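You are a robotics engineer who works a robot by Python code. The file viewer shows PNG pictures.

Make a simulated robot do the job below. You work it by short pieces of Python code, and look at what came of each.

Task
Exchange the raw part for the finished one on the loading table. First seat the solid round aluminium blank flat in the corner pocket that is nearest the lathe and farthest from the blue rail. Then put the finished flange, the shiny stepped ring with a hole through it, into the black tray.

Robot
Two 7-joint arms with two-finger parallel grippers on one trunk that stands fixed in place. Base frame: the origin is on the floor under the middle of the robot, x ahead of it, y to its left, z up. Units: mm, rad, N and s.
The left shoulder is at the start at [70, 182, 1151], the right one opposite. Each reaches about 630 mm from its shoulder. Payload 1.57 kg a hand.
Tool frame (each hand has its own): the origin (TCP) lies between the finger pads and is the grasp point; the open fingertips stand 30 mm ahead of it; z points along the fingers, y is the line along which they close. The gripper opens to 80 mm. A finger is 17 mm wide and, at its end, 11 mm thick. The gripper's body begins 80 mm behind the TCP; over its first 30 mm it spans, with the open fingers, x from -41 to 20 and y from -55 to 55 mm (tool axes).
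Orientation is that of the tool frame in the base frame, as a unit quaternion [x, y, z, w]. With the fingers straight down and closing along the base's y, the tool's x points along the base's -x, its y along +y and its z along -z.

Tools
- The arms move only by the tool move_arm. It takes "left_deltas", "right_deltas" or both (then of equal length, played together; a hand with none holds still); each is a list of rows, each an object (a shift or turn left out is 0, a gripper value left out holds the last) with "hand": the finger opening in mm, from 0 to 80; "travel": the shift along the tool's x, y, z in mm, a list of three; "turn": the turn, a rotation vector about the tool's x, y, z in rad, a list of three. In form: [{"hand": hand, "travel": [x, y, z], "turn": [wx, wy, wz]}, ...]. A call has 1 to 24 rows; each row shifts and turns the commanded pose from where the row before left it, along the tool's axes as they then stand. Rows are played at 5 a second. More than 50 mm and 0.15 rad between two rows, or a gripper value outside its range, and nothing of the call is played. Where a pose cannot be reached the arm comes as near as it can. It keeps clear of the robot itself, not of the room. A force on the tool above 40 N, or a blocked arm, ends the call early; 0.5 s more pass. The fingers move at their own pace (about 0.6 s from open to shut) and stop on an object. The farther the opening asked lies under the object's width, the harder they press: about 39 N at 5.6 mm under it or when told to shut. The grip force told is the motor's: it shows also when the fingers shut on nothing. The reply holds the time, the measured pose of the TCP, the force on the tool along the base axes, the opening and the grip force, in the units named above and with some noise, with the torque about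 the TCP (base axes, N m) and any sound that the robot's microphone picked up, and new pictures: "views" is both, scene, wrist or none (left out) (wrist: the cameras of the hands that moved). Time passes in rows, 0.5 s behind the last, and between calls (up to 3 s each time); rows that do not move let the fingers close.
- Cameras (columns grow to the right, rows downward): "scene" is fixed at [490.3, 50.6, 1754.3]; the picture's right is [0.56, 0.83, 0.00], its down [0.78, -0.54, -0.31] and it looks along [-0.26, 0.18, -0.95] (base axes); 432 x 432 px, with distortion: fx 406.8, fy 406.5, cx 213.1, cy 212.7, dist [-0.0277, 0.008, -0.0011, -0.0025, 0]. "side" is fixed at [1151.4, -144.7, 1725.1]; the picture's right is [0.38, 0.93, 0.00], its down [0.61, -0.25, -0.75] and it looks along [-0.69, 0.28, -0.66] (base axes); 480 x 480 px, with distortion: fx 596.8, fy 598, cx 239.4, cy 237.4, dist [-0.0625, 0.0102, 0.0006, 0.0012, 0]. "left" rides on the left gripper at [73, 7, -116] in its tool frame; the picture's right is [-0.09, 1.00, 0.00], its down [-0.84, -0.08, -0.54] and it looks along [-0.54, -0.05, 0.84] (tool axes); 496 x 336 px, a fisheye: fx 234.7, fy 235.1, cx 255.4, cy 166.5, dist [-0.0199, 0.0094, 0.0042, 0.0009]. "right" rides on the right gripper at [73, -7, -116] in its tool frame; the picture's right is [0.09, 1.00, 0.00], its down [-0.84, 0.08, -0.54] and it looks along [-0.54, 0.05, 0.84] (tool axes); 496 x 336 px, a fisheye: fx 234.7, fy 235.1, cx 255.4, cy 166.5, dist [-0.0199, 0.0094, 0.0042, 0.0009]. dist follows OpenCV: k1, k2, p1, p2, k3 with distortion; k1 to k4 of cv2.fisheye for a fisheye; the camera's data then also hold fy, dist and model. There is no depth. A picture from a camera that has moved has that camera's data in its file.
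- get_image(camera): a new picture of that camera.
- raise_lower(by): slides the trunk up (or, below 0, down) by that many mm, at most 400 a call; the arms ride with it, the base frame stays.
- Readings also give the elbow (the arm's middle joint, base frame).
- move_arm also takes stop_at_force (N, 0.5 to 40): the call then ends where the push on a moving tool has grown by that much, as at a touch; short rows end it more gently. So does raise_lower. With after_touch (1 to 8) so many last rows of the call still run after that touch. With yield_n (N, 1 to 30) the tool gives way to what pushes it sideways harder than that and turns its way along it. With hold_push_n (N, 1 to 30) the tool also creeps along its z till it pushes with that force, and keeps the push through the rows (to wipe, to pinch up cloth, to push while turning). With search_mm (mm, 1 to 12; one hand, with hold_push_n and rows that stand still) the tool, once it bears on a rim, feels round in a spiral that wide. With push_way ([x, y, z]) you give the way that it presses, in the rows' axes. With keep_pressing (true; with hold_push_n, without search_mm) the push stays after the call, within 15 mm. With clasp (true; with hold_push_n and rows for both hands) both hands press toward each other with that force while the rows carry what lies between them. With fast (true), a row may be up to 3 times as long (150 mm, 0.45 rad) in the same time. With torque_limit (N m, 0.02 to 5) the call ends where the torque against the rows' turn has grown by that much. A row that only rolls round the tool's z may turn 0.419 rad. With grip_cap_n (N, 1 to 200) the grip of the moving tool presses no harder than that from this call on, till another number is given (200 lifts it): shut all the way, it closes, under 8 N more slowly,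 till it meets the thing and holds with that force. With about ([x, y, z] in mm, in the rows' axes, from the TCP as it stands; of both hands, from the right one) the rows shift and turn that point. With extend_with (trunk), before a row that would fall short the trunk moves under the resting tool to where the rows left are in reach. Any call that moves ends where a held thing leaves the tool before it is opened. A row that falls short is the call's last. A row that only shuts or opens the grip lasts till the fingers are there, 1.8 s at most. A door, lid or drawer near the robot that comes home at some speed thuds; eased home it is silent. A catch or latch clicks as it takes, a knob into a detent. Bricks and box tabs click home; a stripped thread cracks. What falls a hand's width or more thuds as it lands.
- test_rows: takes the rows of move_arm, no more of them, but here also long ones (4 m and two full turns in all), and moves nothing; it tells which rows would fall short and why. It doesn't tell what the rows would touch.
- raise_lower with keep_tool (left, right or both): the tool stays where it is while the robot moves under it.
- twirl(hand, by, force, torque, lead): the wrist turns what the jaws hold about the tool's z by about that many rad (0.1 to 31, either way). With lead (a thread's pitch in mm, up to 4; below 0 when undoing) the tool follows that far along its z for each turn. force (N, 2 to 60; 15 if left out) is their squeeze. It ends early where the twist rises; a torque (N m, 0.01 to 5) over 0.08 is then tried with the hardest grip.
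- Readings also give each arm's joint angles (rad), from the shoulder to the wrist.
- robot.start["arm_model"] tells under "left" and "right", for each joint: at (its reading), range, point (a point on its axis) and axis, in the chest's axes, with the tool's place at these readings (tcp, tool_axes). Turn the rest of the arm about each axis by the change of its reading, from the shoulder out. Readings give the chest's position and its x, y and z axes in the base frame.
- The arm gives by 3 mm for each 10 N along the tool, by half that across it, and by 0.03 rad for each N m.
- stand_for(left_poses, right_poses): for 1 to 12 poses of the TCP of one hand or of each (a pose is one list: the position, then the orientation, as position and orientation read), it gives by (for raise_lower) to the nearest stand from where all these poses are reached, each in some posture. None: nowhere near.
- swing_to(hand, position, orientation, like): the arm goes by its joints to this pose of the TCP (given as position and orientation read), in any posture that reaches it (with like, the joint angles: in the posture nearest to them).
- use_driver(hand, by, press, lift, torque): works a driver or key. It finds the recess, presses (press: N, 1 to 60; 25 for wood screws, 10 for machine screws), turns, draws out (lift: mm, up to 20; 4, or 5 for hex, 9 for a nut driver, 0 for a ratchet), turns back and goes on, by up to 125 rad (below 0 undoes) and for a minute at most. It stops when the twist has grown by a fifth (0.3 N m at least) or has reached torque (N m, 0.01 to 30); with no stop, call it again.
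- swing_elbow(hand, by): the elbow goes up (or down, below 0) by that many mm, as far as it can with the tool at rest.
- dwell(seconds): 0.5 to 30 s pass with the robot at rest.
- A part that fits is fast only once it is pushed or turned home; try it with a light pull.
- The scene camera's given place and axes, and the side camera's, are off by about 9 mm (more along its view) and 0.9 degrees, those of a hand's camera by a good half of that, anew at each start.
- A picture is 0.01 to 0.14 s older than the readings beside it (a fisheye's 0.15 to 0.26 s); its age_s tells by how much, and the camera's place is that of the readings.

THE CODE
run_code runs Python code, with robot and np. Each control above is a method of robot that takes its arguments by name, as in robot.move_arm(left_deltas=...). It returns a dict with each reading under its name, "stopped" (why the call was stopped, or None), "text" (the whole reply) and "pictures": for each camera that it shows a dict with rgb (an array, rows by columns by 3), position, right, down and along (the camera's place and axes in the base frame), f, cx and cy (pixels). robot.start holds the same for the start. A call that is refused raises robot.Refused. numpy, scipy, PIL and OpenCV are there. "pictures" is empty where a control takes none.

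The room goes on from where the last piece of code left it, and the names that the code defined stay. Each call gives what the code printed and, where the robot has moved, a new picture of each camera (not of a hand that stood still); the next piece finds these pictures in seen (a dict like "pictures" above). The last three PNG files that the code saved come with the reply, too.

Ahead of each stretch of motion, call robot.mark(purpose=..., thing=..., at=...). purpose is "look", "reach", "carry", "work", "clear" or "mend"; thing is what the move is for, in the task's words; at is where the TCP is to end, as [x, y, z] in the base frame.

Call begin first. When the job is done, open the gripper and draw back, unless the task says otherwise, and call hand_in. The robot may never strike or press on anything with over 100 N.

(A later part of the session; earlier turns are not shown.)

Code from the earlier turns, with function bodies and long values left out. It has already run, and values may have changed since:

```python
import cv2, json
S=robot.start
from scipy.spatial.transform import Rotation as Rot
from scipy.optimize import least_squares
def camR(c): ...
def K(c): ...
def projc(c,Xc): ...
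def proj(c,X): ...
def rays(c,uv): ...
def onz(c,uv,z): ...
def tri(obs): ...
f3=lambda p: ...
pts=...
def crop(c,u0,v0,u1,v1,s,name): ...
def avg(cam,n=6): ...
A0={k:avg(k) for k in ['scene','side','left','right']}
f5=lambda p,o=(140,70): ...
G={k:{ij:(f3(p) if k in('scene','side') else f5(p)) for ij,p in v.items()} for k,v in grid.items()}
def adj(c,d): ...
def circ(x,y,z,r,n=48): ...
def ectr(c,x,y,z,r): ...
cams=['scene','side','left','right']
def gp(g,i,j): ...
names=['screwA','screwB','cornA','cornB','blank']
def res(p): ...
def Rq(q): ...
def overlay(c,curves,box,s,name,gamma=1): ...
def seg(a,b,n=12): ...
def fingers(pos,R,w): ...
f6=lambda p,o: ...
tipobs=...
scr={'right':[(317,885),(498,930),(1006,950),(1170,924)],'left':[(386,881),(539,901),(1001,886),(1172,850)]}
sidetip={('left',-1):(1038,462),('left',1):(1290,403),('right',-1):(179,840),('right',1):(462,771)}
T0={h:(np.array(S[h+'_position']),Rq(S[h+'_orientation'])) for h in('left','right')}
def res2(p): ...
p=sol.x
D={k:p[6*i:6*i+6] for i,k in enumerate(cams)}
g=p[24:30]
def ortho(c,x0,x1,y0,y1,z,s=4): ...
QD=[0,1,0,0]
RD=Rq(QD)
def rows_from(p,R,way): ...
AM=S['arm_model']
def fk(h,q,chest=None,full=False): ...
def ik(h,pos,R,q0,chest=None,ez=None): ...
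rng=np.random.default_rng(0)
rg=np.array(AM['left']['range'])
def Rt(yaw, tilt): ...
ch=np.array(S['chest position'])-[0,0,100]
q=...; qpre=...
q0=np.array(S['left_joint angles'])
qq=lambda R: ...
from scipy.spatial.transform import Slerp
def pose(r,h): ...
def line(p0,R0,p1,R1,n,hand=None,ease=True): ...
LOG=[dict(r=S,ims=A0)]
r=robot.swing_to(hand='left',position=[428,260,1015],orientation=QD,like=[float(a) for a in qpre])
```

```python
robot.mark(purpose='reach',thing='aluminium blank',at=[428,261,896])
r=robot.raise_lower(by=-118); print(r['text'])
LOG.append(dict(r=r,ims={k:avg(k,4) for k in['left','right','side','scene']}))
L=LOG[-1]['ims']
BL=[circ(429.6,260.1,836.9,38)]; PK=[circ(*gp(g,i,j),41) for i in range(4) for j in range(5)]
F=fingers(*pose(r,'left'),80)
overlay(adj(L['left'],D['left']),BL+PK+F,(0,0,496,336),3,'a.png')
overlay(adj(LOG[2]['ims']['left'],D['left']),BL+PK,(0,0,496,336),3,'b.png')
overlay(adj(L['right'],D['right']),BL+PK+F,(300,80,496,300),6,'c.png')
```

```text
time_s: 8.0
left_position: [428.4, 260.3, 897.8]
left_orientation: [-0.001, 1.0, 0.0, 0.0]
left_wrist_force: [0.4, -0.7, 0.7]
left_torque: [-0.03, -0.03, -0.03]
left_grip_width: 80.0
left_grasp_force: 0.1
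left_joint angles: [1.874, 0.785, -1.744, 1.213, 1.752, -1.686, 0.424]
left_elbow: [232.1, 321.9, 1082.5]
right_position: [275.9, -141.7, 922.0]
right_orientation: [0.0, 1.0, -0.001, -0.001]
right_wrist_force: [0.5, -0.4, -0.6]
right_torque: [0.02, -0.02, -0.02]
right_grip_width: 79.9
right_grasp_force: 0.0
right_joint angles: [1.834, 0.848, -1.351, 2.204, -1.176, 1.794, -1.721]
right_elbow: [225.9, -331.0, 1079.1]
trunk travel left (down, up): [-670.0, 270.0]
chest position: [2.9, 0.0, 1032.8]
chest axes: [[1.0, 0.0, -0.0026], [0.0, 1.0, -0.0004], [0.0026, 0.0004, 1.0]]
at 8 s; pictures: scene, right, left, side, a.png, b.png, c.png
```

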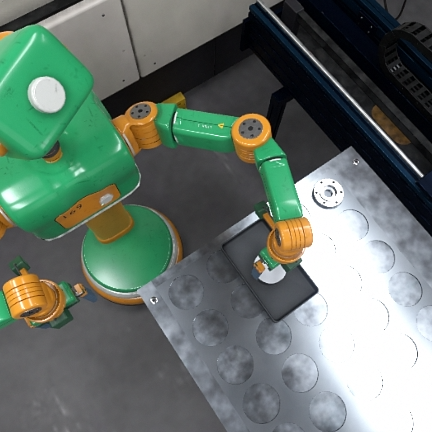

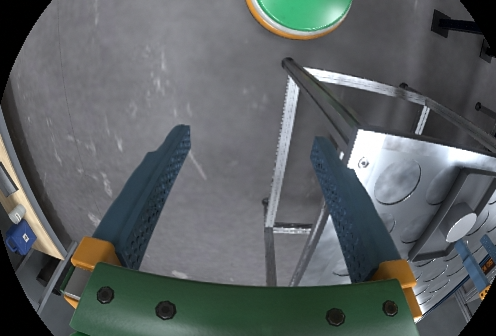

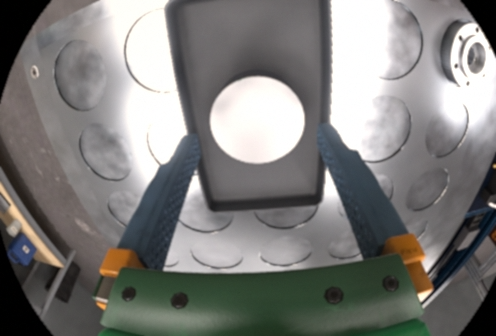

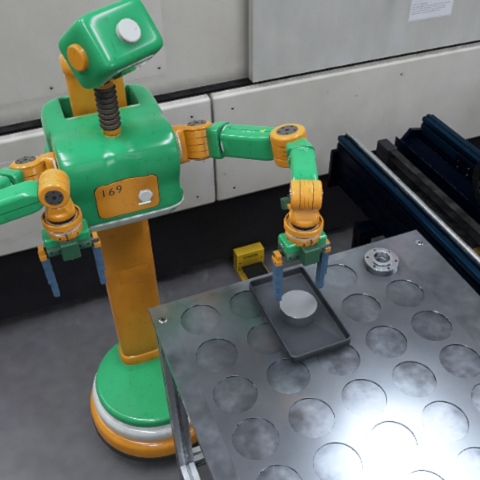

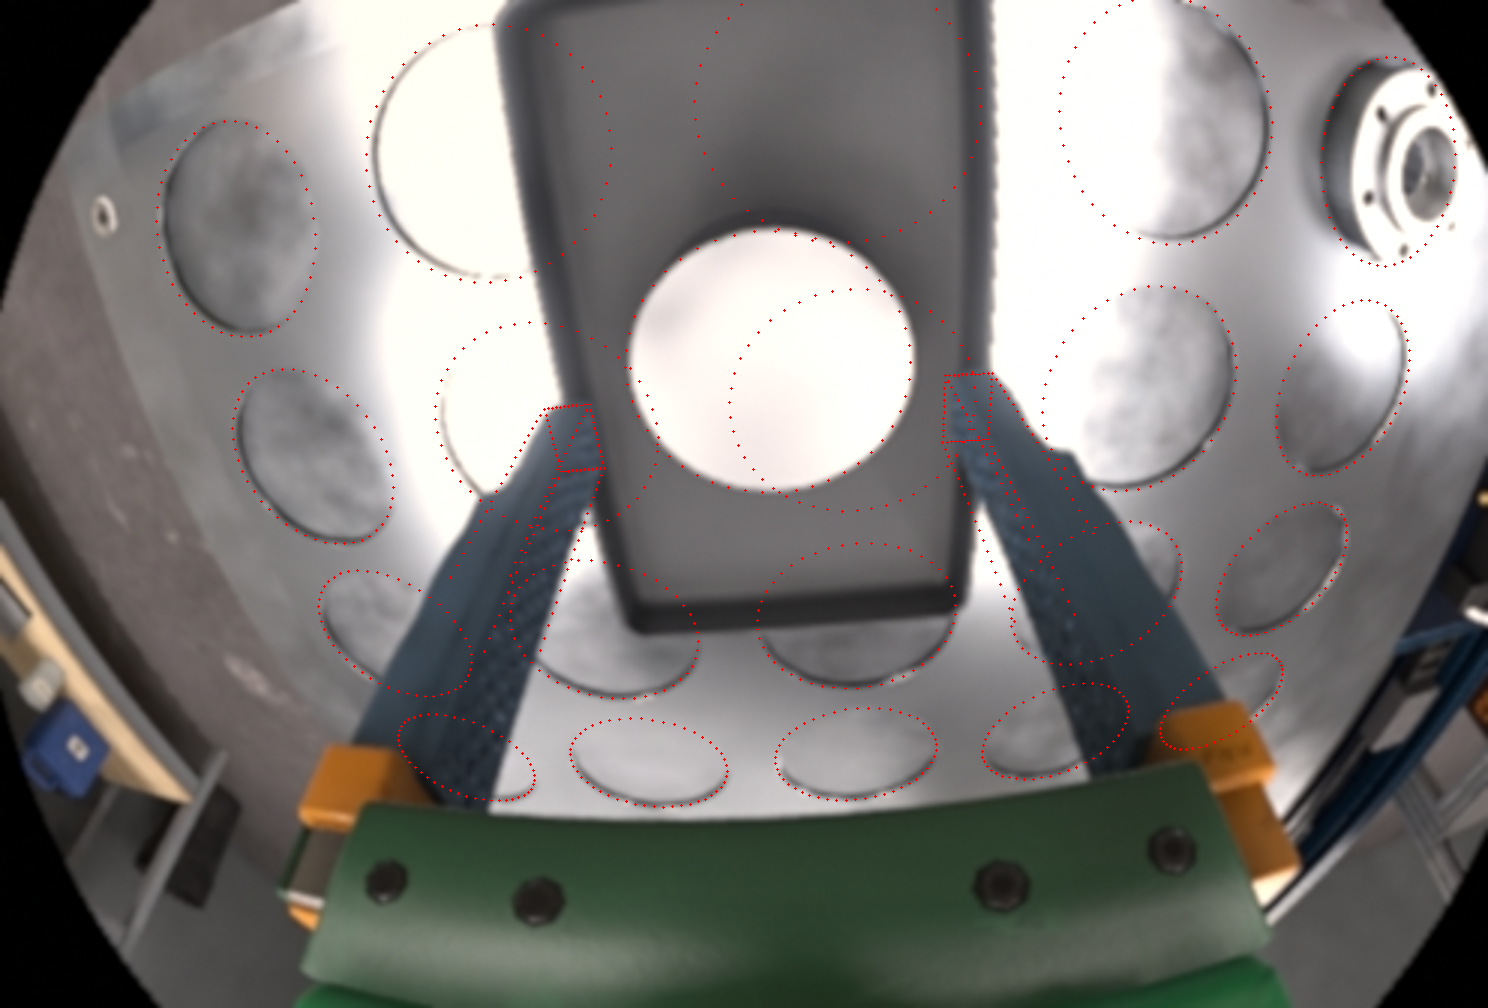

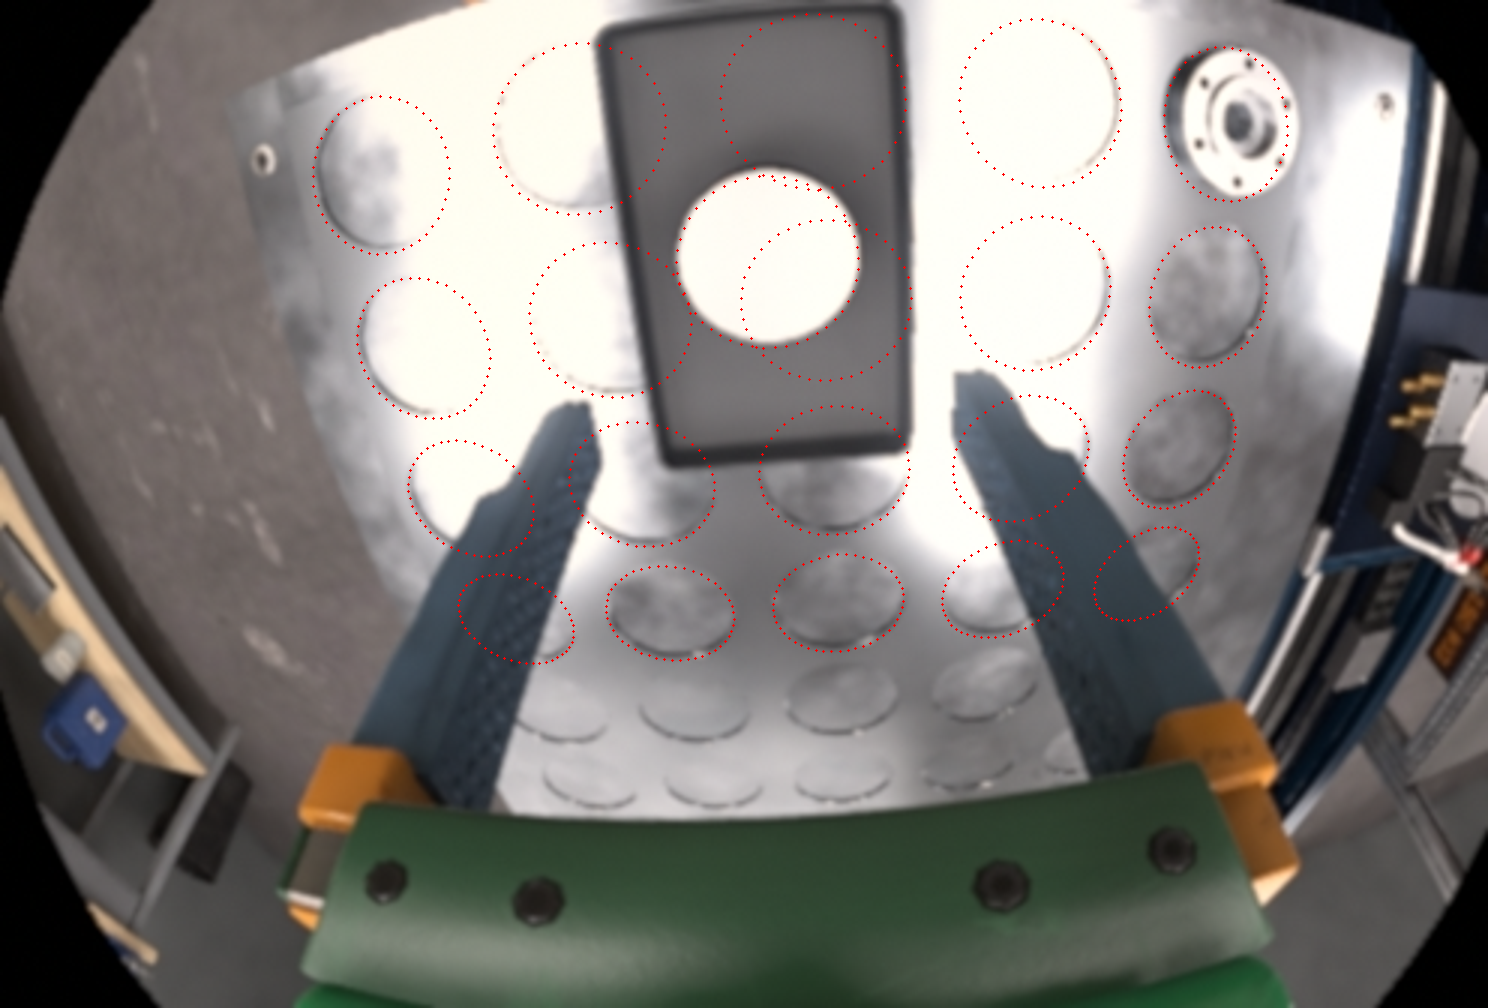

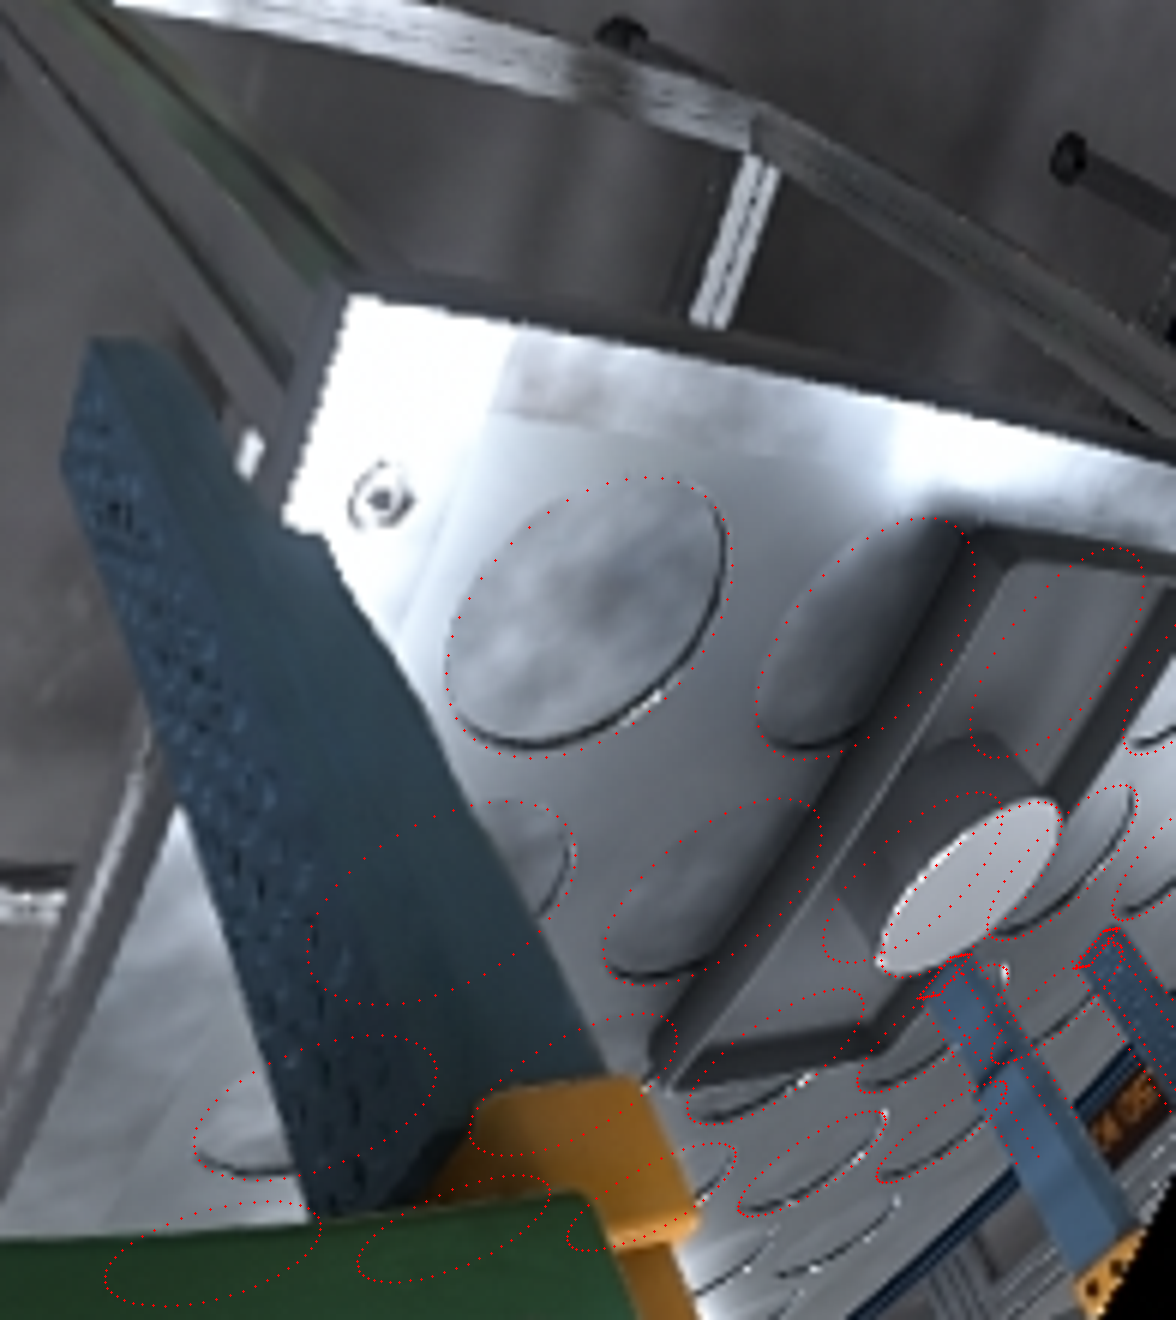

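```python
from scipy.ndimage import map_coordinates, gaussian_filter1d
def gray(c): return (c['rgbf'] if 'rgbf' in c else c['rgb'].astype(float)).mean(2)
def normals(c,cx,cy,z,r,t):
    f=lambda t:proj(c,np.stack([cx+r*np.cos(t),cy+r*np.sin(t),np.full(len(t),z)],1))
    a=f(t); b=f(t+.01)-f(t-.01); n=np.stack([b[:,1],-b[:,0]],1); n/=np.linalg.norm(n,axis=1)[:,None]
    ctr=proj(c,[cx,cy,z]); n*=np.sign(((a-ctr)*n).sum(1))[:,None]; return a,n
def edges(c,cx,cy,z,r,t,kind,w=3.5,thr=8,mask=None):
    a,n=normals(c,cx,cy,z,r,t); Gm=gray(c); s=np.arange(-w-2,w+2.01,.1); out=[]
    for k in range(len(t)):
        if not(4<a[k,0]<Gm.shape[1]-5 and 4<a[k,1]<Gm.shape[0]-5): continue
        if mask is not None and mask[int(round(a[k,1])),int(round(a[k,0]))]: continue
        tg=np.array([-n[k,1],n[k,0]])
        pr=np.mean([map_coordinates(Gm,(a[k]+o*tg+s[:,None]*n[k]).T[::-1],order=1,mode='nearest') for o in(-.7,0,.7)],0)
        if kind=='fall': v=-gaussian_filter1d(pr,6,order=1)*10
        elif kind=='abs': v=np.abs(gaussian_filter1d(pr,6,order=1)*10)
        else:
            sm=gaussian_filter1d(pr,4); v=np.minimum(np.roll(sm,18),np.roll(sm,-18))-sm; v2=.5*(np.roll(sm,18)+np.roll(sm,-18))-sm; v=np.where(v>thr*.5,v2,0)
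        v[:20]=0; v[-20:]=0; i=v.argmax()
        if v[i]>thr and 20<i<len(s)-21: out.append((t[k],*(a[k]+s[i]*n[k]),*n[k]))
    return np.array(out).reshape(-1,5)
def handmask(k):
    m=np.zeros((336,496),np.uint8)
    if k=='left':
        polys=[[(545,395),(600,390),(612,470),(500,815),(1085,770),(940,440),(940,360),(1000,360),(1090,450),(1310,860),(1310,1008),(270,1008),(290,780),(470,490)]]
    else:
        polys=[[(520,365),(580,365),(585,450),(430,815),(1045,835),(925,480),(940,400),(995,405),(1070,505),(1280,900),(1280,1008),(170,1008),(200,750),(440,450)]]
    for q in polys: cv2.fillPoly(m,[np.round(np.array(q)/3).astype(np.int32)],1)
    return cv2.dilate(m,np.ones((7,7),np.uint8))
def boxmask(c,m,x0,x1,y0,y1,z0,z1):
    X=np.array([[x,y,z] for x in np.linspace(x0,x1,8) for y in np.linspace(y0,y1,8) for z in(z0,z1)])
    m2=np.zeros_like(m); cv2.fillConvexPoly(m2,cv2.convexHull(np.round(proj(c,X)).astype(np.int32)),1); return m|cv2.dilate(m2,np.ones((9,9),np.uint8))
views=[(0,'scene'),(0,'side'),(0,'left'),(0,'right'),(2,'left'),(2,'right'),(3,'left'),(3,'right')]
def measure(li,k,c,B,g,rp,blank=True):
    m=handmask(k) if k in('left','right') else np.zeros(c['rgb'].shape[:2],np.uint8)
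    e={'blank':edges(c,*B,np.linspace(0,2*np.pi,48,endpoint=False),'fall',mask=m,thr=12) if blank else np.zeros((0,5))}
    m=boxmask(c,m,320,538,195,324,800,822); pk=[]
    for i in range(5):
        for j in range(5):
            if (i,j)==(0,4): continue
            X=gp(g,i,j); d=X-c['position']; az=np.arctan2(d[1],d[0])
            ee=edges(c,X[0],X[1],X[2]-1,rp,az+np.linspace(-1.35,1.35,14),'dark',w=2.5,thr=6,mask=m)
            pk+= [(i,j,*a) for a in ee]
    e['pk']=np.array(pk).reshape(-1,7); return e
E={}
for li,k in views:
    c=adj(LOG[li]['ims'][k],D[k]); E[li,k]=measure(li,k,c,(429,260.1,836.9,38),g,39.3); print(li,k,len(E[li,k]['blank']),len(E[li,k]['pk']))
extra={('screwA',2,'left'):f3((263,160)),('screwA',3,'left'):f3((103,216)),('screwB',2,'left'):f3((1384,105)),('screwA',3,'right'):f6((381,497),(300,80)),('cornA',3,'right'):f6((352,296),(300,80))}
for n in names[:4]:
    for k,uv in pts[n].items(): extra[n,0,k]=f3(uv)
def unpack(p):
    C={}
    for vi,(li,k) in enumerate(views):
        ci=cams.index(k); c=adj(adj(LOG[li]['ims'][k],p[6*ci:6*ci+6]),p[68+7*vi:74+7*vi])
        c['f']=c['f']*(1+p[56+3*ci]); c['fy']=c['fy']*(1+p[56+3*ci]); c['cx']=c['cx']+p[57+3*ci]; c['cy']=c['cy']+p[58+3*ci]
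        C[li,k]=c
    return C
def camonly(p,c,k):
    ci=cams.index(k); c=adj(c,p[6*ci:6*ci+6]); c['f']=c['f']*(1+p[56+3*ci]); c['fy']=c['fy']*(1+p[56+3*ci]); c['cx']=c['cx']+p[57+3*ci]; c['cy']=c['cy']+p[58+3*ci]; return c
def res3(p):
    C=unpack(p); g=p[24:30]; rb,rp=p[54:56]; r=[]
    for i,k in enumerate(cams):
        s=1 if k in('scene','side') else .55
        r+=[p[6*i:6*i+3]/(np.array([5,5,9])*s),p[6*i+3:6*i+6]/(0.011*s),p[56+3*i:59+3*i]/[.004,1,1]]
    for vi,v in enumerate(views):
        d=p[68+7*vi:75+7*vi]; r.append(d/([.3,.3,.3,.002,.002,.002,.5 if v[1]!='side' else .15])); c=C[v]; e=E[v]['blank']; B=p[42:45]
        if len(e):
            X=np.stack([B[0]+rb*np.cos(e[:,0]),B[1]+rb*np.sin(e[:,0]),np.full(len(e),B[2])],1)
            r.append((((proj(c,X)-e[:,1:3])*e[:,3:5]).sum(1)+d[6])/.4)
        e=E[v]['pk']; x0,y0,z0,yaw,px,py=g
        X=np.stack([x0+e[:,0]*px*np.cos(yaw)-e[:,1]*py*np.sin(yaw)+rp*np.cos(e[:,2]),y0+e[:,0]*px*np.sin(yaw)+e[:,1]*py*np.cos(yaw)+rp*np.sin(e[:,2]),np.full(len(e),z0-1.2)],1)
        r.append(((proj(c,X)-e[:,3:5])*e[:,5:7]).sum(1)/.4)
        if v[0]==0:
            for ij,uv in G[v[1]].items(): r.append((ectr(c,*gp(g,*ij),rp)-uv)/0.5)
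    for (n,li,k),uv in extra.items():
        m=names.index(n); r.append((proj(C[li,k],p[30+3*m:33+3*m])[0]-uv)/.6)
    hx,hy,hz=p[45:48]; s1=p[48:51]; s2=p[51:54]
    r+=[[(hx-8.5)/.5,(hy-40.5)/1.0,(hz-29.5)/1.5],(s1-[20,40,-85])/20,(s2-[20,20,-85])/20]
    for h in('left','right'):
        t,R=T0[h]; c=camonly(p,A0[h],h)
        for (sx,sy),uv in tipobs[h].items(): r.append((proj(c,t+R@[sx*hx,sy*hy,hz])[0]-uv)/.8)
        for X,uv in zip([s1*[1,-1,1],s2*[1,-1,1],s2,s1],scr[h]): r.append((proj(c,t+R@X)[0]-f3(uv))/.8)
        for sy in(-1,1): r.append((proj(C[0,'side'],t+R@[-hx,sy*(hy+5),hz])[0]-f6(sidetip[h,sy],(100,90)))/1.0)
    return np.concatenate(r)
p3=np.r_[p[:54],38,39.3,np.zeros(12),np.zeros(7*len(views))]
import time; t0=time.time()
def solve(p3):
    sol=least_squares(res3,p3,x_scale='jac',loss='soft_l1',max_nfev=25); p3=sol.x
    sd=np.sqrt(np.diag(np.linalg.inv(sol.jac.T@sol.jac)))
    print(sol.cost,len(sol.fun),np.median(np.abs(sol.fun)))
    for i,k in enumerate(cams): print(k,p3[6*i:6*i+3],np.degrees(p3[6*i+3:6*i+6]),p3[56+3*i:59+3*i]*[100,1,1])
    print('grid',p3[24:30],p3[27]*1000,sd[24:30]); print('blank',p3[42:45],sd[42:45],'r',p3[54:56],sd[54:56],'tip',p3[45:48]); print(p3[30:42].reshape(-1,3))
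    print(p3[68:].reshape(-1,7)*[1,1,1,1000,1000,1000,1]); return p3
p3=solve(p3); print(time.time()-t0)
```

```text
0 scene 48 160
0 side 48 230
0 left 48 162
0 right 27 165
2 left 48 199
2 right 48 151
3 left 48 144
3 right 48 86
368.1439575685914 1925 0.35294493184944886
scene [-4.16  3.   -7.72] [-0.    0.94  0.27] [-0.07  1.01  0.27]
side [  2.22   3.18 -17.84] [ 0.67 -0.53  0.29] [0.77 2.   0.86]
left [-1.05 -1.    7.12] [-0.33  0.26 -0.22] [-0.93 -0.03 -1.92]
right [ 2.24 -1.43 11.35] [ 0.05 -0.1  -0.26] [-0.65 -0.6   0.09]
grid [362.64  72.13 798.71   0.    97.66 107.66] 1.030790931259813 [0.59 0.4  2.06 0.   0.2  0.22]
blank [429.1  261.24 835.35] [0.64 0.35 2.04] r [37.91 40.41] [0.27 0.12] tip [ 8.11 40.67 28.28]
[[334.93  -0.34 800.66]
 [334.23 626.33 799.63]
 [293.58 -19.78 797.52]
 [290.8  648.02 800.16]]
[[-0.01  0.01 -0.01 -0.    0.31  0.14  0.14]
 [ 0.01  0.01 -0.01  0.27 -0.23  0.15  0.26]
 [ 0.3  -0.14  0.12  0.42  1.12 -0.07  0.43]
 [-0.38 -1.12 -0.03  0.61  1.51  0.42  0.27]
 [ 0.1   1.21  0.31 -4.56  0.18  0.29  0.25]
 [-0.07 -0.01  0.18 -0.56 -2.81  0.53  0.24]
 [-0.14 -0.08 -0.53  0.73  0.44 -0.51  0.18]
 [ 0.28  0.25 -0.18  0.26 -0.79 -1.29  0.23]]
6.224124431610107
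at 8 s; pictures: none, as the robot has not moved
```

```python
C=unpack(p3); g=p3[24:30]
for v in views: E[v]=measure(*v,C[v],(*p3[42:45],p3[54]),g,p3[55])
p3=solve(p3); C=unpack(p3); g=p3[24:30]
def fitcirc(c,X0,r0,kind='fall',fixz=True,mask=None,t=None,thr=10,w=3.5,fixr=False):
    x=np.r_[X0,r0]
    t=np.linspace(0,2*np.pi,72,endpoint=False) if t is None else t
    for it in range(3):
        e=edges(c,*x,t,kind,mask=mask,thr=thr,w=w)
        def f(y):
            X=np.stack([y[0]+y[3]*np.cos(e[:,0]),y[1]+y[3]*np.sin(e[:,0]),np.full(len(e),y[2])],1)
            return np.r_[((proj(c,X)-e[:,1:3])*e[:,3:5]).sum(1)/.4,(y[2]-X0[2])*(100 if fixz else .01),(y[3]-r0)*(100 if fixr else .01)]
        s=least_squares(f,x,loss='soft_l1'); x=s.x
    return x,len(e),round(float(np.median(np.abs(s.fun))*.4),2)
for v in views:
    c=camonly(p3,LOG[v[0]]['ims'][v[1]],v[1]); print(v,fitcirc(c,p3[42:45],38,mask=handmask(v[1]) if v[1] in('left','right') else None))
c=camonly(p3,L['left'],'left')
print(L['left']['position'],LOG[3]['r']['left_position'])
PK=[circ(*gp(g,i,j),p3[55]) for i in range(4) for j in range(5) if not(j==2 and i<2)]
overlay(C[3,'left'],[circ(*p3[42:45],p3[54])]+PK+F,(0,0,496,336),3,'a.png')
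overlay(c,F,(160,100,360,190),8,'b.png',.7)
overlay(camonly(p3,L['side'],'side'),F+[circ(*p3[42:45],p3[54])],(250,240,350,340),12,'c.png',.8)
```

```text
357.6604803508807 1919 0.35638110294101466
scene [-4.09  3.12 -7.56] [0.01 0.93 0.25] [-0.09  0.96  0.19]
side [  2.7    2.65 -17.46] [ 0.64 -0.57  0.28] [0.73 1.73 0.85]
left [-1.09 -0.99  7.16] [-0.32  0.28 -0.23] [-0.91 -0.04 -1.89]
right [ 2.24 -1.43 11.38] [ 0.06 -0.06 -0.27] [-0.62 -0.46  0.07]
grid [362.69  72.22 798.57   0.    97.65 107.65] 1.301335743592381 [0.59 0.39 2.03 0.   0.2  0.22]
blank [429.12 261.27 835.27] [0.63 0.35 2.01] r [37.99 40.47] [0.26 0.12] tip [ 8.1  40.66 28.32]
[[334.99  -0.28 800.53]
 [334.15 626.36 799.48]
 [293.61 -19.73 797.41]
 [290.73 647.99 800.06]]
[[-0.01  0.01 -0.01  0.01  0.3   0.13  0.11]
 [ 0.01  0.01 -0.01  0.26 -0.25  0.15  0.22]
 [ 0.27 -0.14  0.09  0.24  1.07 -0.12  0.4 ]
 [-0.41 -1.02 -0.03  0.58  1.63  0.17  0.25]
 [ 0.09  1.19  0.38 -4.65  0.16  0.39  0.19]
 [-0.04 -0.02  0.14 -0.69 -2.87  0.53  0.22]
 [-0.14 -0.05 -0.58  0.88  0.51 -0.51  0.09]
 [ 0.28  0.21 -0.12  0.49 -0.52 -0.9   0.21]]
(0, 'scene') (array([428.84, 261.07, 835.27,  38.25]), 72, 0.09)
(0, 'side') (array([429.63, 261.45, 835.27,  38.52]), 72, 0.1)
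(0, 'left') (array([429.43, 260.28, 835.27,  38.86]), 72, 0.09)
(0, 'right') (array([430.94, 261.38, 835.27,  38.77]), 41, 0.1)
(2, 'left') (array([426.39, 261.29, 835.27,  38.14]), 72, 0.09)
(2, 'right') (array([428.5 , 263.6 , 835.27,  38.71]), 72, 0.11)
(3, 'left') (array([429.51, 261.35, 835.27,  38.  ]), 72, 0.09)
(3, 'right') (array([429.67, 261.44, 835.27,  38.68]), 72, 0.1)
[ 354.5  267.1 1012.8] [428.4, 260.3, 897.8]
at 8 s; pictures: a.png, b.png, c.png
```

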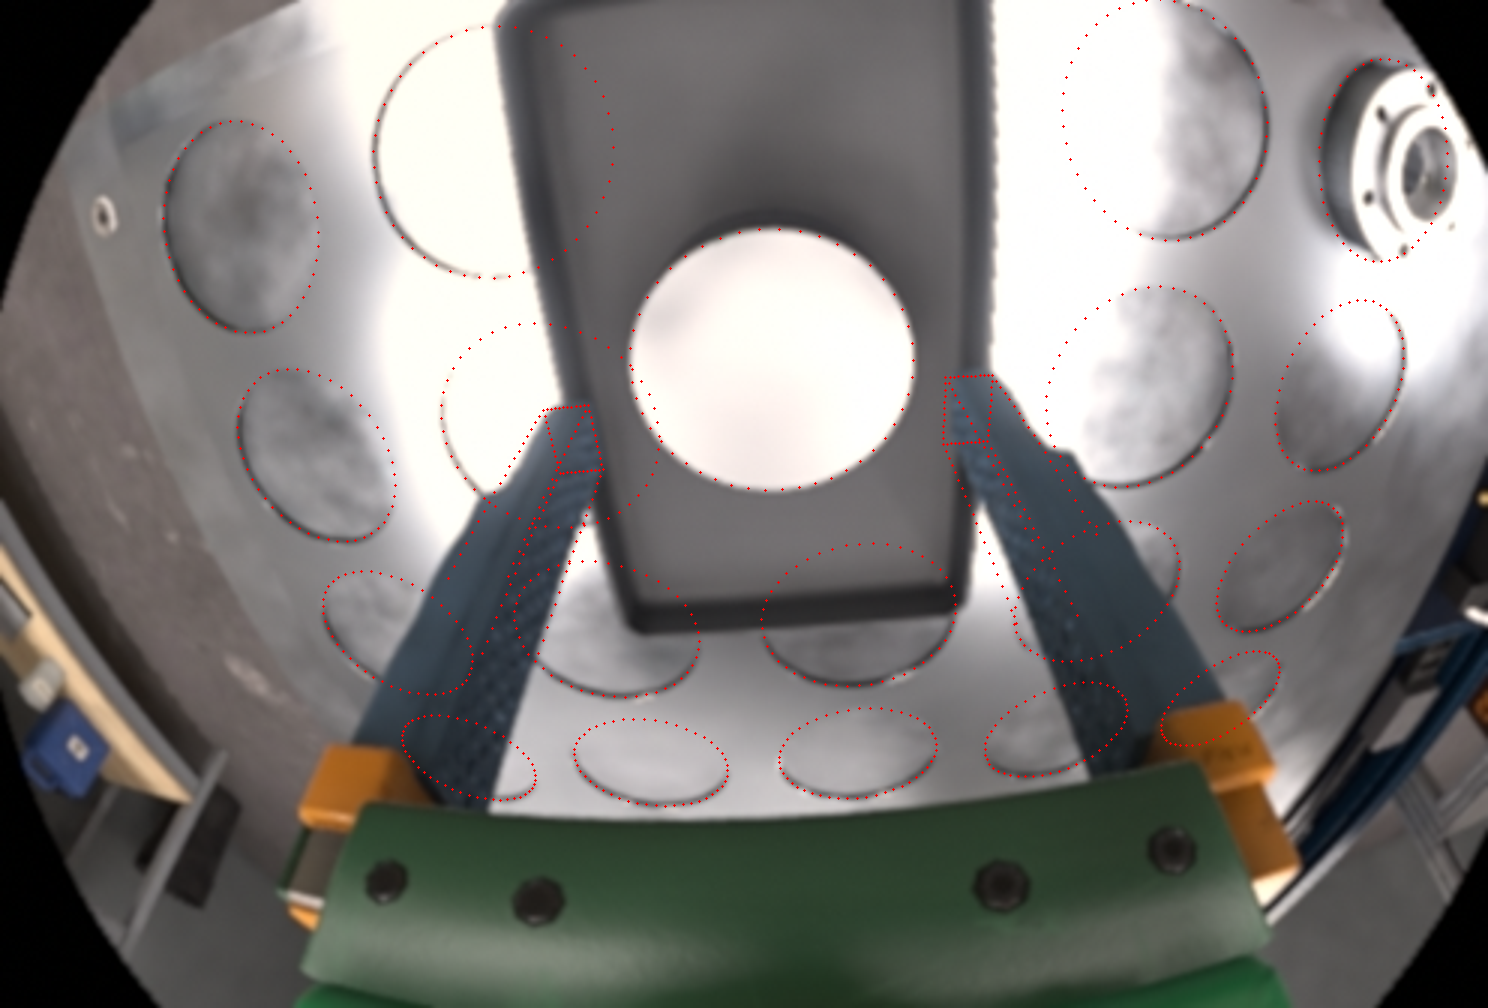

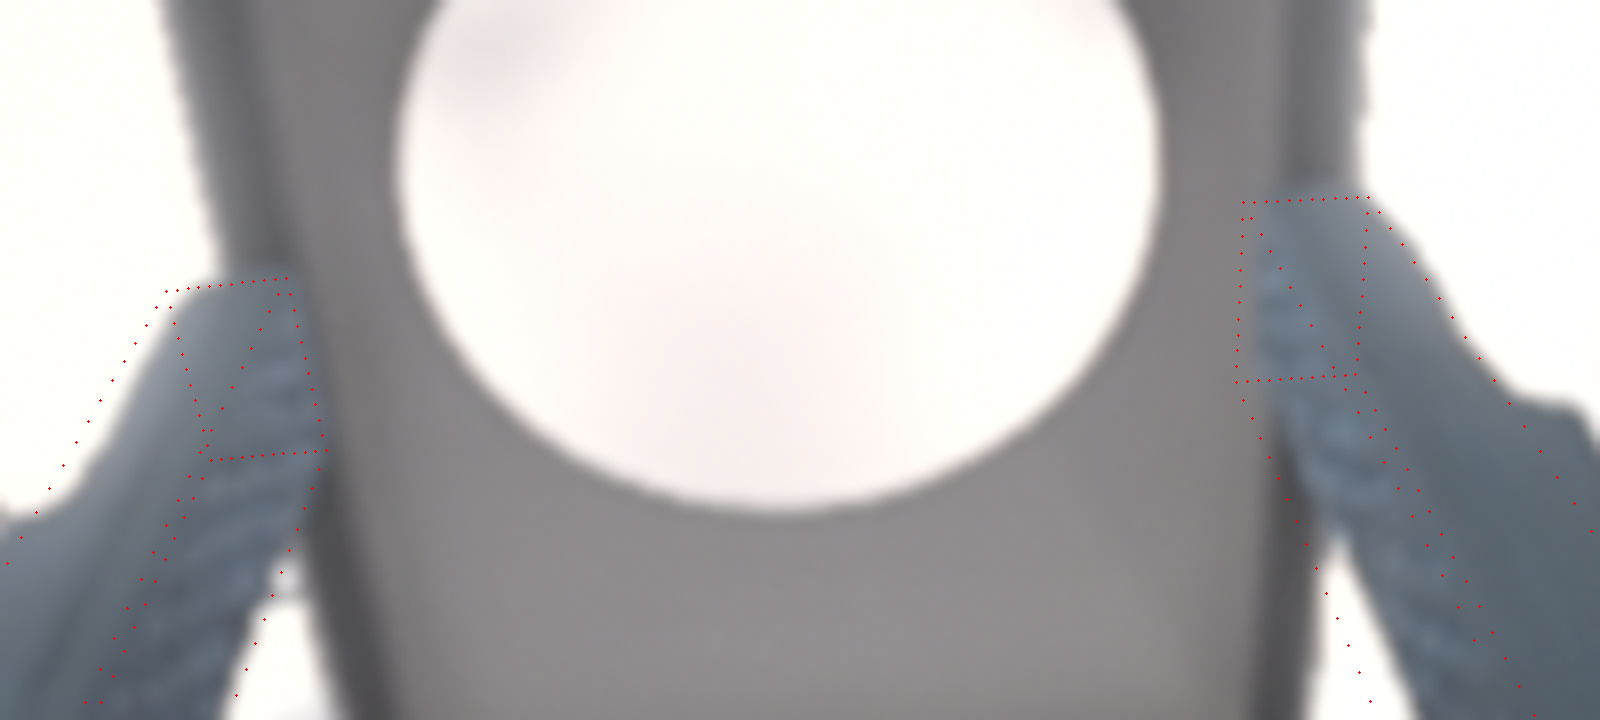

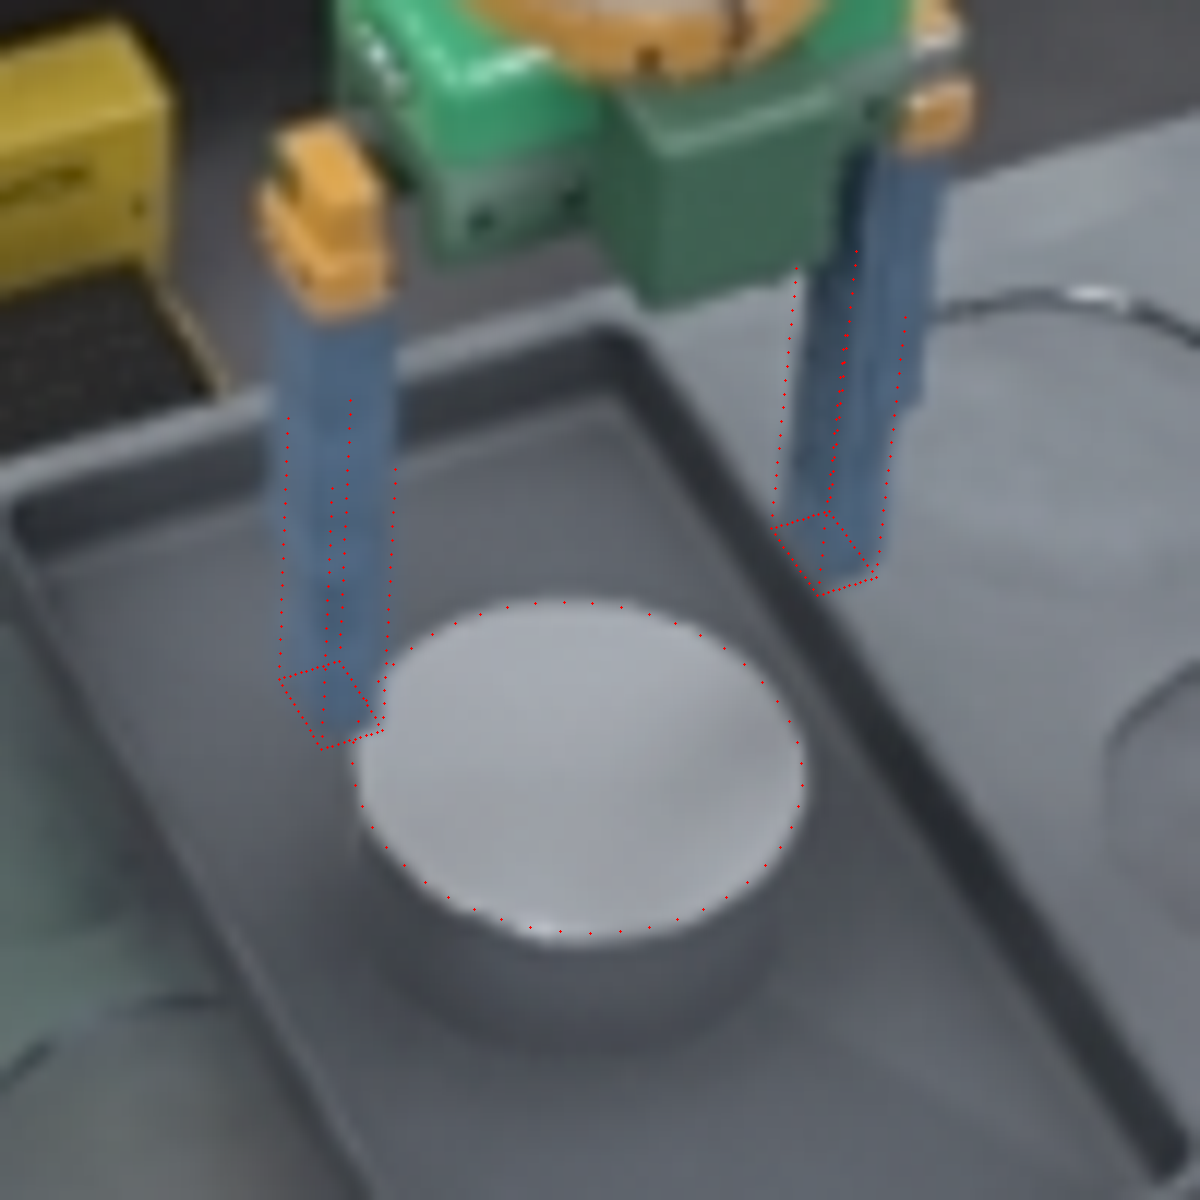

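```python
CAMOFF={'left':np.array([73,6.7,-116.3]),'right':np.array([73,-6.7,-116.3])}
def orth(R): U,_,Vt=np.linalg.svd(R); return U@Vt
RTC={'left':orth(np.mean([pose(LOG[i]['r'],'left')[1].T@camR(LOG[i]['ims']['left']) for i in(0,2,3)],0))}
def tcp(c,h='left'):
    R=orth(camR(c))@RTC[h].T; return c['position']-R@CAMOFF[h],R
for i in(0,2,3): print(tcp(LOG[i]['ims']['left'])[0],LOG[i]['r']['left_position'])
def short(r,h='left'):
    print('stopped:',r['stopped'],'| t',r['time_s'],{k:r[h+'_'+k] for k in['position','orientation','wrist_force','torque','grip_width','grasp_force','joint angles']},[l for l in r['text'].split('\n') if not l.startswith(('left_','right_','chest','time','trunk','right joints'))])
pc,Rc=tcp(L['left']); print(pc,Rot.from_matrix(Rc@RD.T).as_rotvec()*1000)
robot.mark(purpose='reach',thing='aluminium blank',at=[429.1,260.8,844])
r=robot.move_arm(left_deltas=rows_from(pc,Rc,[((429.1,260.8,882),RD,80),((429.1,260.8,863),RD,80),((429.1,260.8,844),RD,80)]),stop_at_force=6)
short(r)
LOG.append(dict(r=r,ims={k:avg(k,3) for k in['left','right','side']})); L=LOG[-1]['ims']
pc,Rc=tcp(L['left']); print(pc,Rot.from_matrix(Rc@RD.T).as_rotvec()*1000)
c=camonly(p3,L['left'],'left'); print(fitcirc(c,p3[42:45],38,mask=handmask('left')),fitcirc(c,p3[42:45],38,mask=handmask('left'),fixz=False,fixr=True))
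overlay(c,[circ(*p3[42:45],p3[54])],(140,70,390,260),6,'a.png')
```

```text
[ 269.45  312.97 1098.22] [269.5, 313.8, 1097.4]
[ 426.5   260.54 1013.72] [428.3, 261.2, 1013.9]
[427.54 260.49 896.52] [428.4, 260.3, 897.8]
[427.54 260.49 896.52] [-0.37 -0.23  1.76]
stopped: None | t 10.5 {'position': [429.1, 260.0, 845.3], 'orientation': [-0.001, 1.0, 0.001, -0.001], 'wrist_force': [0.6, 0.5, -0.2], 'torque': [-0.01, 0.02, -0.03], 'grip_width': 80.0, 'grasp_force': 0.0, 'joint angles': [1.742, 0.812, -1.758, 1.271, 1.698, -1.546, 0.45]} ["left joints allow a turn about the tool's z of: [3.316, -2.618]"]
[428.25 258.58 845.45] [3.85 3.09 1.86]
(array([428.26, 260.81, 835.27,  37.22]), 53, 0.1) (array([429.71, 260.76, 832.76,  38.  ]), 53, 0.1)
at 10 s; pictures: scene, left, side, a.png
```

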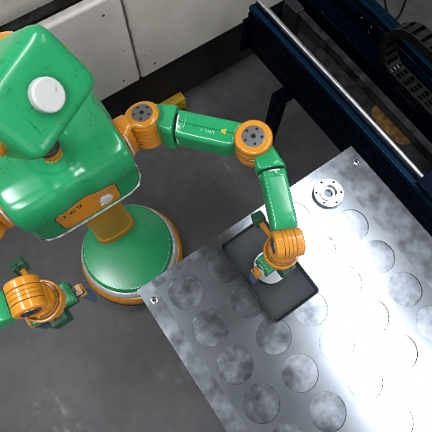

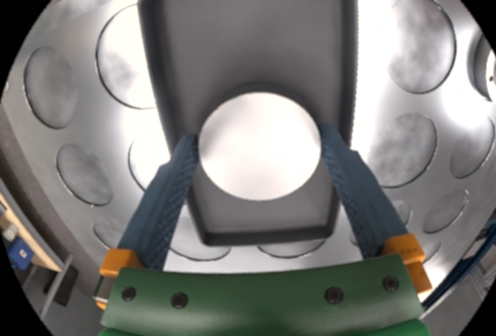

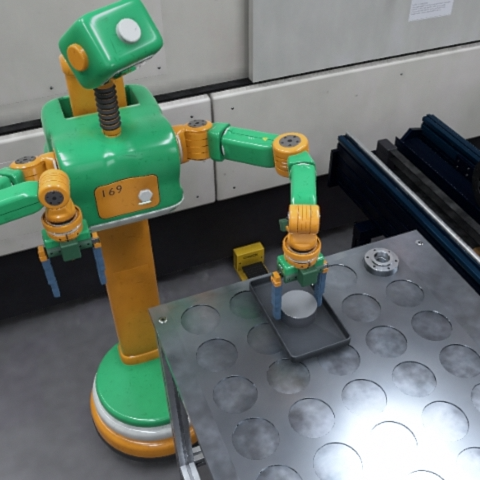

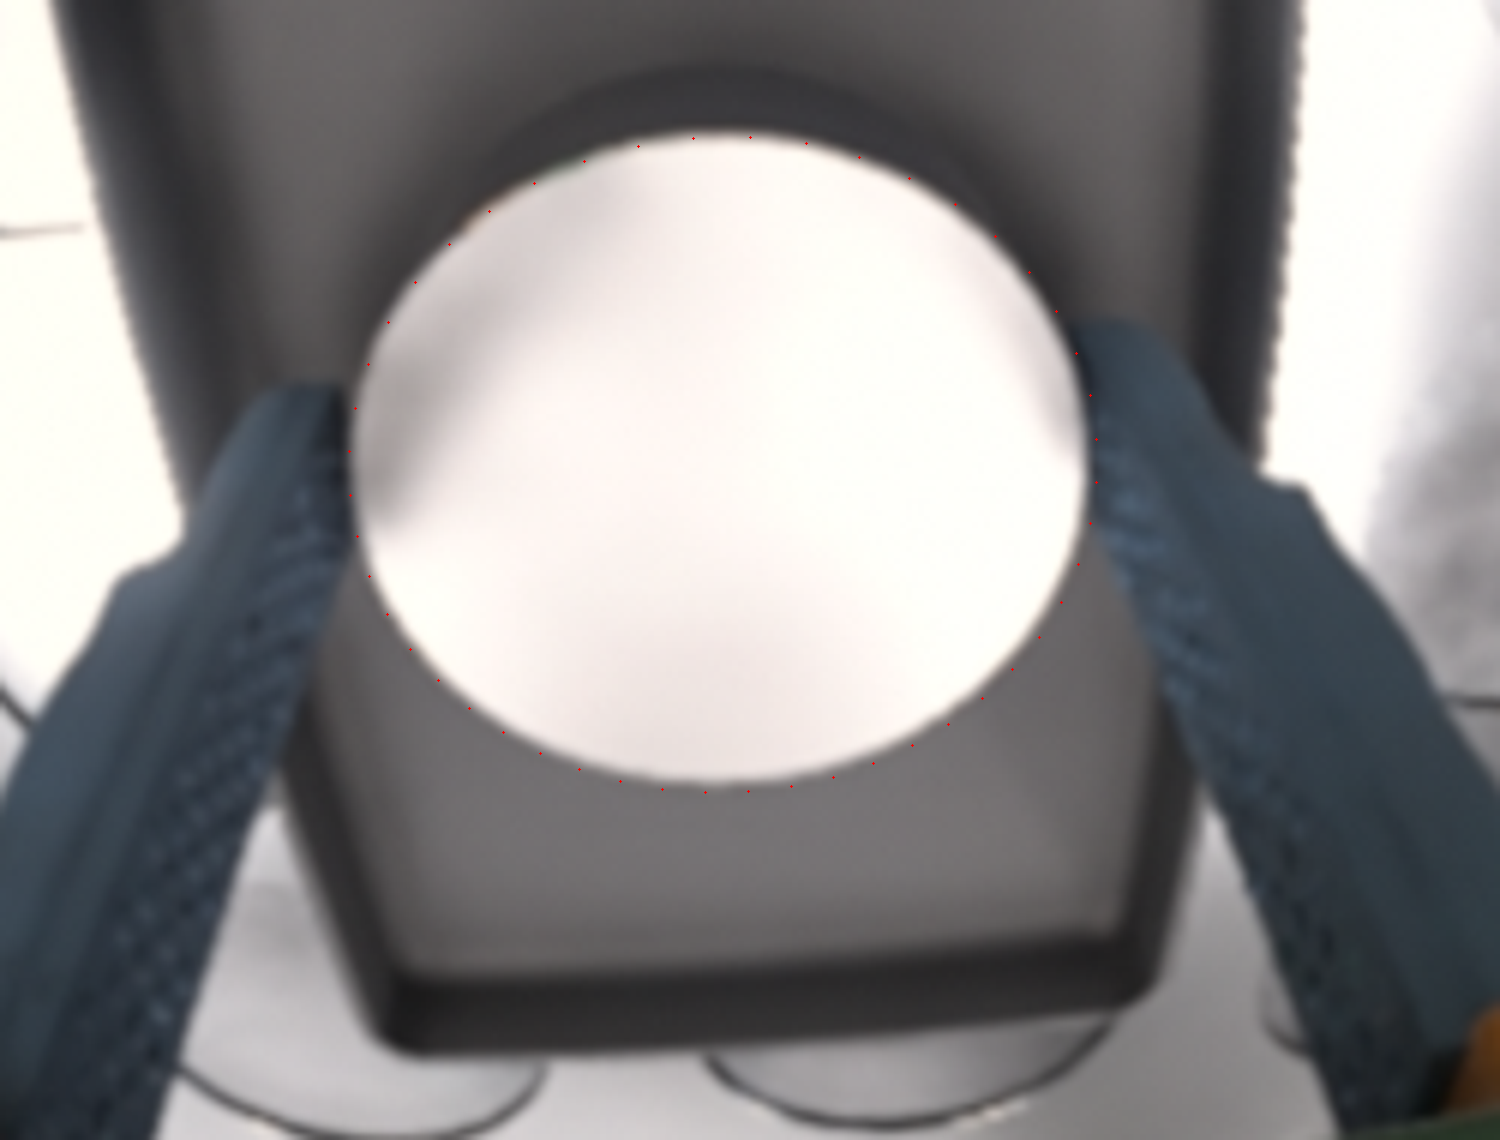

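```python
from scipy.interpolate import CubicSpline, PchipInterpolator
cmd=np.array([429.1,260.5,844.5])
way=[(429.1,260.5,853),(429,259.5,868),(427,254,881),(421,237,887),(411,209,888),(399,175,888),(387,141,887),(376,110,883),(368,87,875),(364,76,865),(362.7,72.2,856)]
rows=rows_from(cmd,RD,[(w,RD) for w in way])
print(robot.test_rows(left_deltas=rows)['text'])
r=robot.move_arm(left_deltas=[{'hand':66}]); short(r)
LOG.append(dict(r=r,ims={k:avg(k,2) for k in['left']}))
if r['left_grip_width']>70 and r['left_grasp_force']>15:
    robot.mark(purpose='carry',thing='aluminium blank',at=[362.7,72.2,838])
    r=robot.move_arm(left_deltas=rows); short(r); cmd=np.array(way[-1],float)
    LOG.append(dict(r=r,ims={k:avg(k,4) for k in['left','right','side','scene']})); L=LOG[-1]['ims']
    pc,Rc=tcp(L['left']); print(pc,Rot.from_matrix(Rc@RD.T).as_rotvec()*1000)
    overlay(camonly(p3,L['left'],'left'),PK,(0,0,496,336),3,'a.png')
    overlay(camonly(p3,L['right'],'right'),PK,(340,120,480,260),9,'b.png')
    overlay(camonly(p3,L['side'],'side'),PK,(150,255,250,355),12,'c.png',.8)
```

```text
every row is in reach
stopped: None | t 11.0 {'position': [429.5, 259.8, 845.3], 'orientation': [0.002, 1.0, 0.002, -0.001], 'wrist_force': [-1.4, -0.4, 1.4], 'torque': [0.08, 0.02, 0.03], 'grip_width': 75.8, 'grasp_force': 36.8, 'joint angles': [1.742, 0.806, -1.758, 1.264, 1.698, -1.548, 0.44]} ["left joints allow a turn about the tool's z of: [3.316, -2.618]"]
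stopped: stopped in row 10 (left hand): the held thing left the tool; the commanded pose is now the measured one | t 13.3 {'position': [365.7, 79.8, 870.9], 'orientation': [0.002, 1.0, 0.004, -0.001], 'wrist_force': [0.3, 0.7, -0.6], 'torque': [0.02, 0.04, -0.04], 'grip_width': 65.9, 'grasp_force': 0.0, 'joint angles': [1.852, 0.452, -1.723, 1.672, 1.815, -1.527, 1.19]} ["left joints allow a turn about the tool's z of: [4.189, -2.269]", 'stopped in row 10 (left hand): the held thing left the tool; the commanded pose is now the measured one']
[364.95  77.57 871.32] [ 6.49  1.84 -5.31]
at 13 s; pictures: scene, left, side, a.png, b.png, c.png
```

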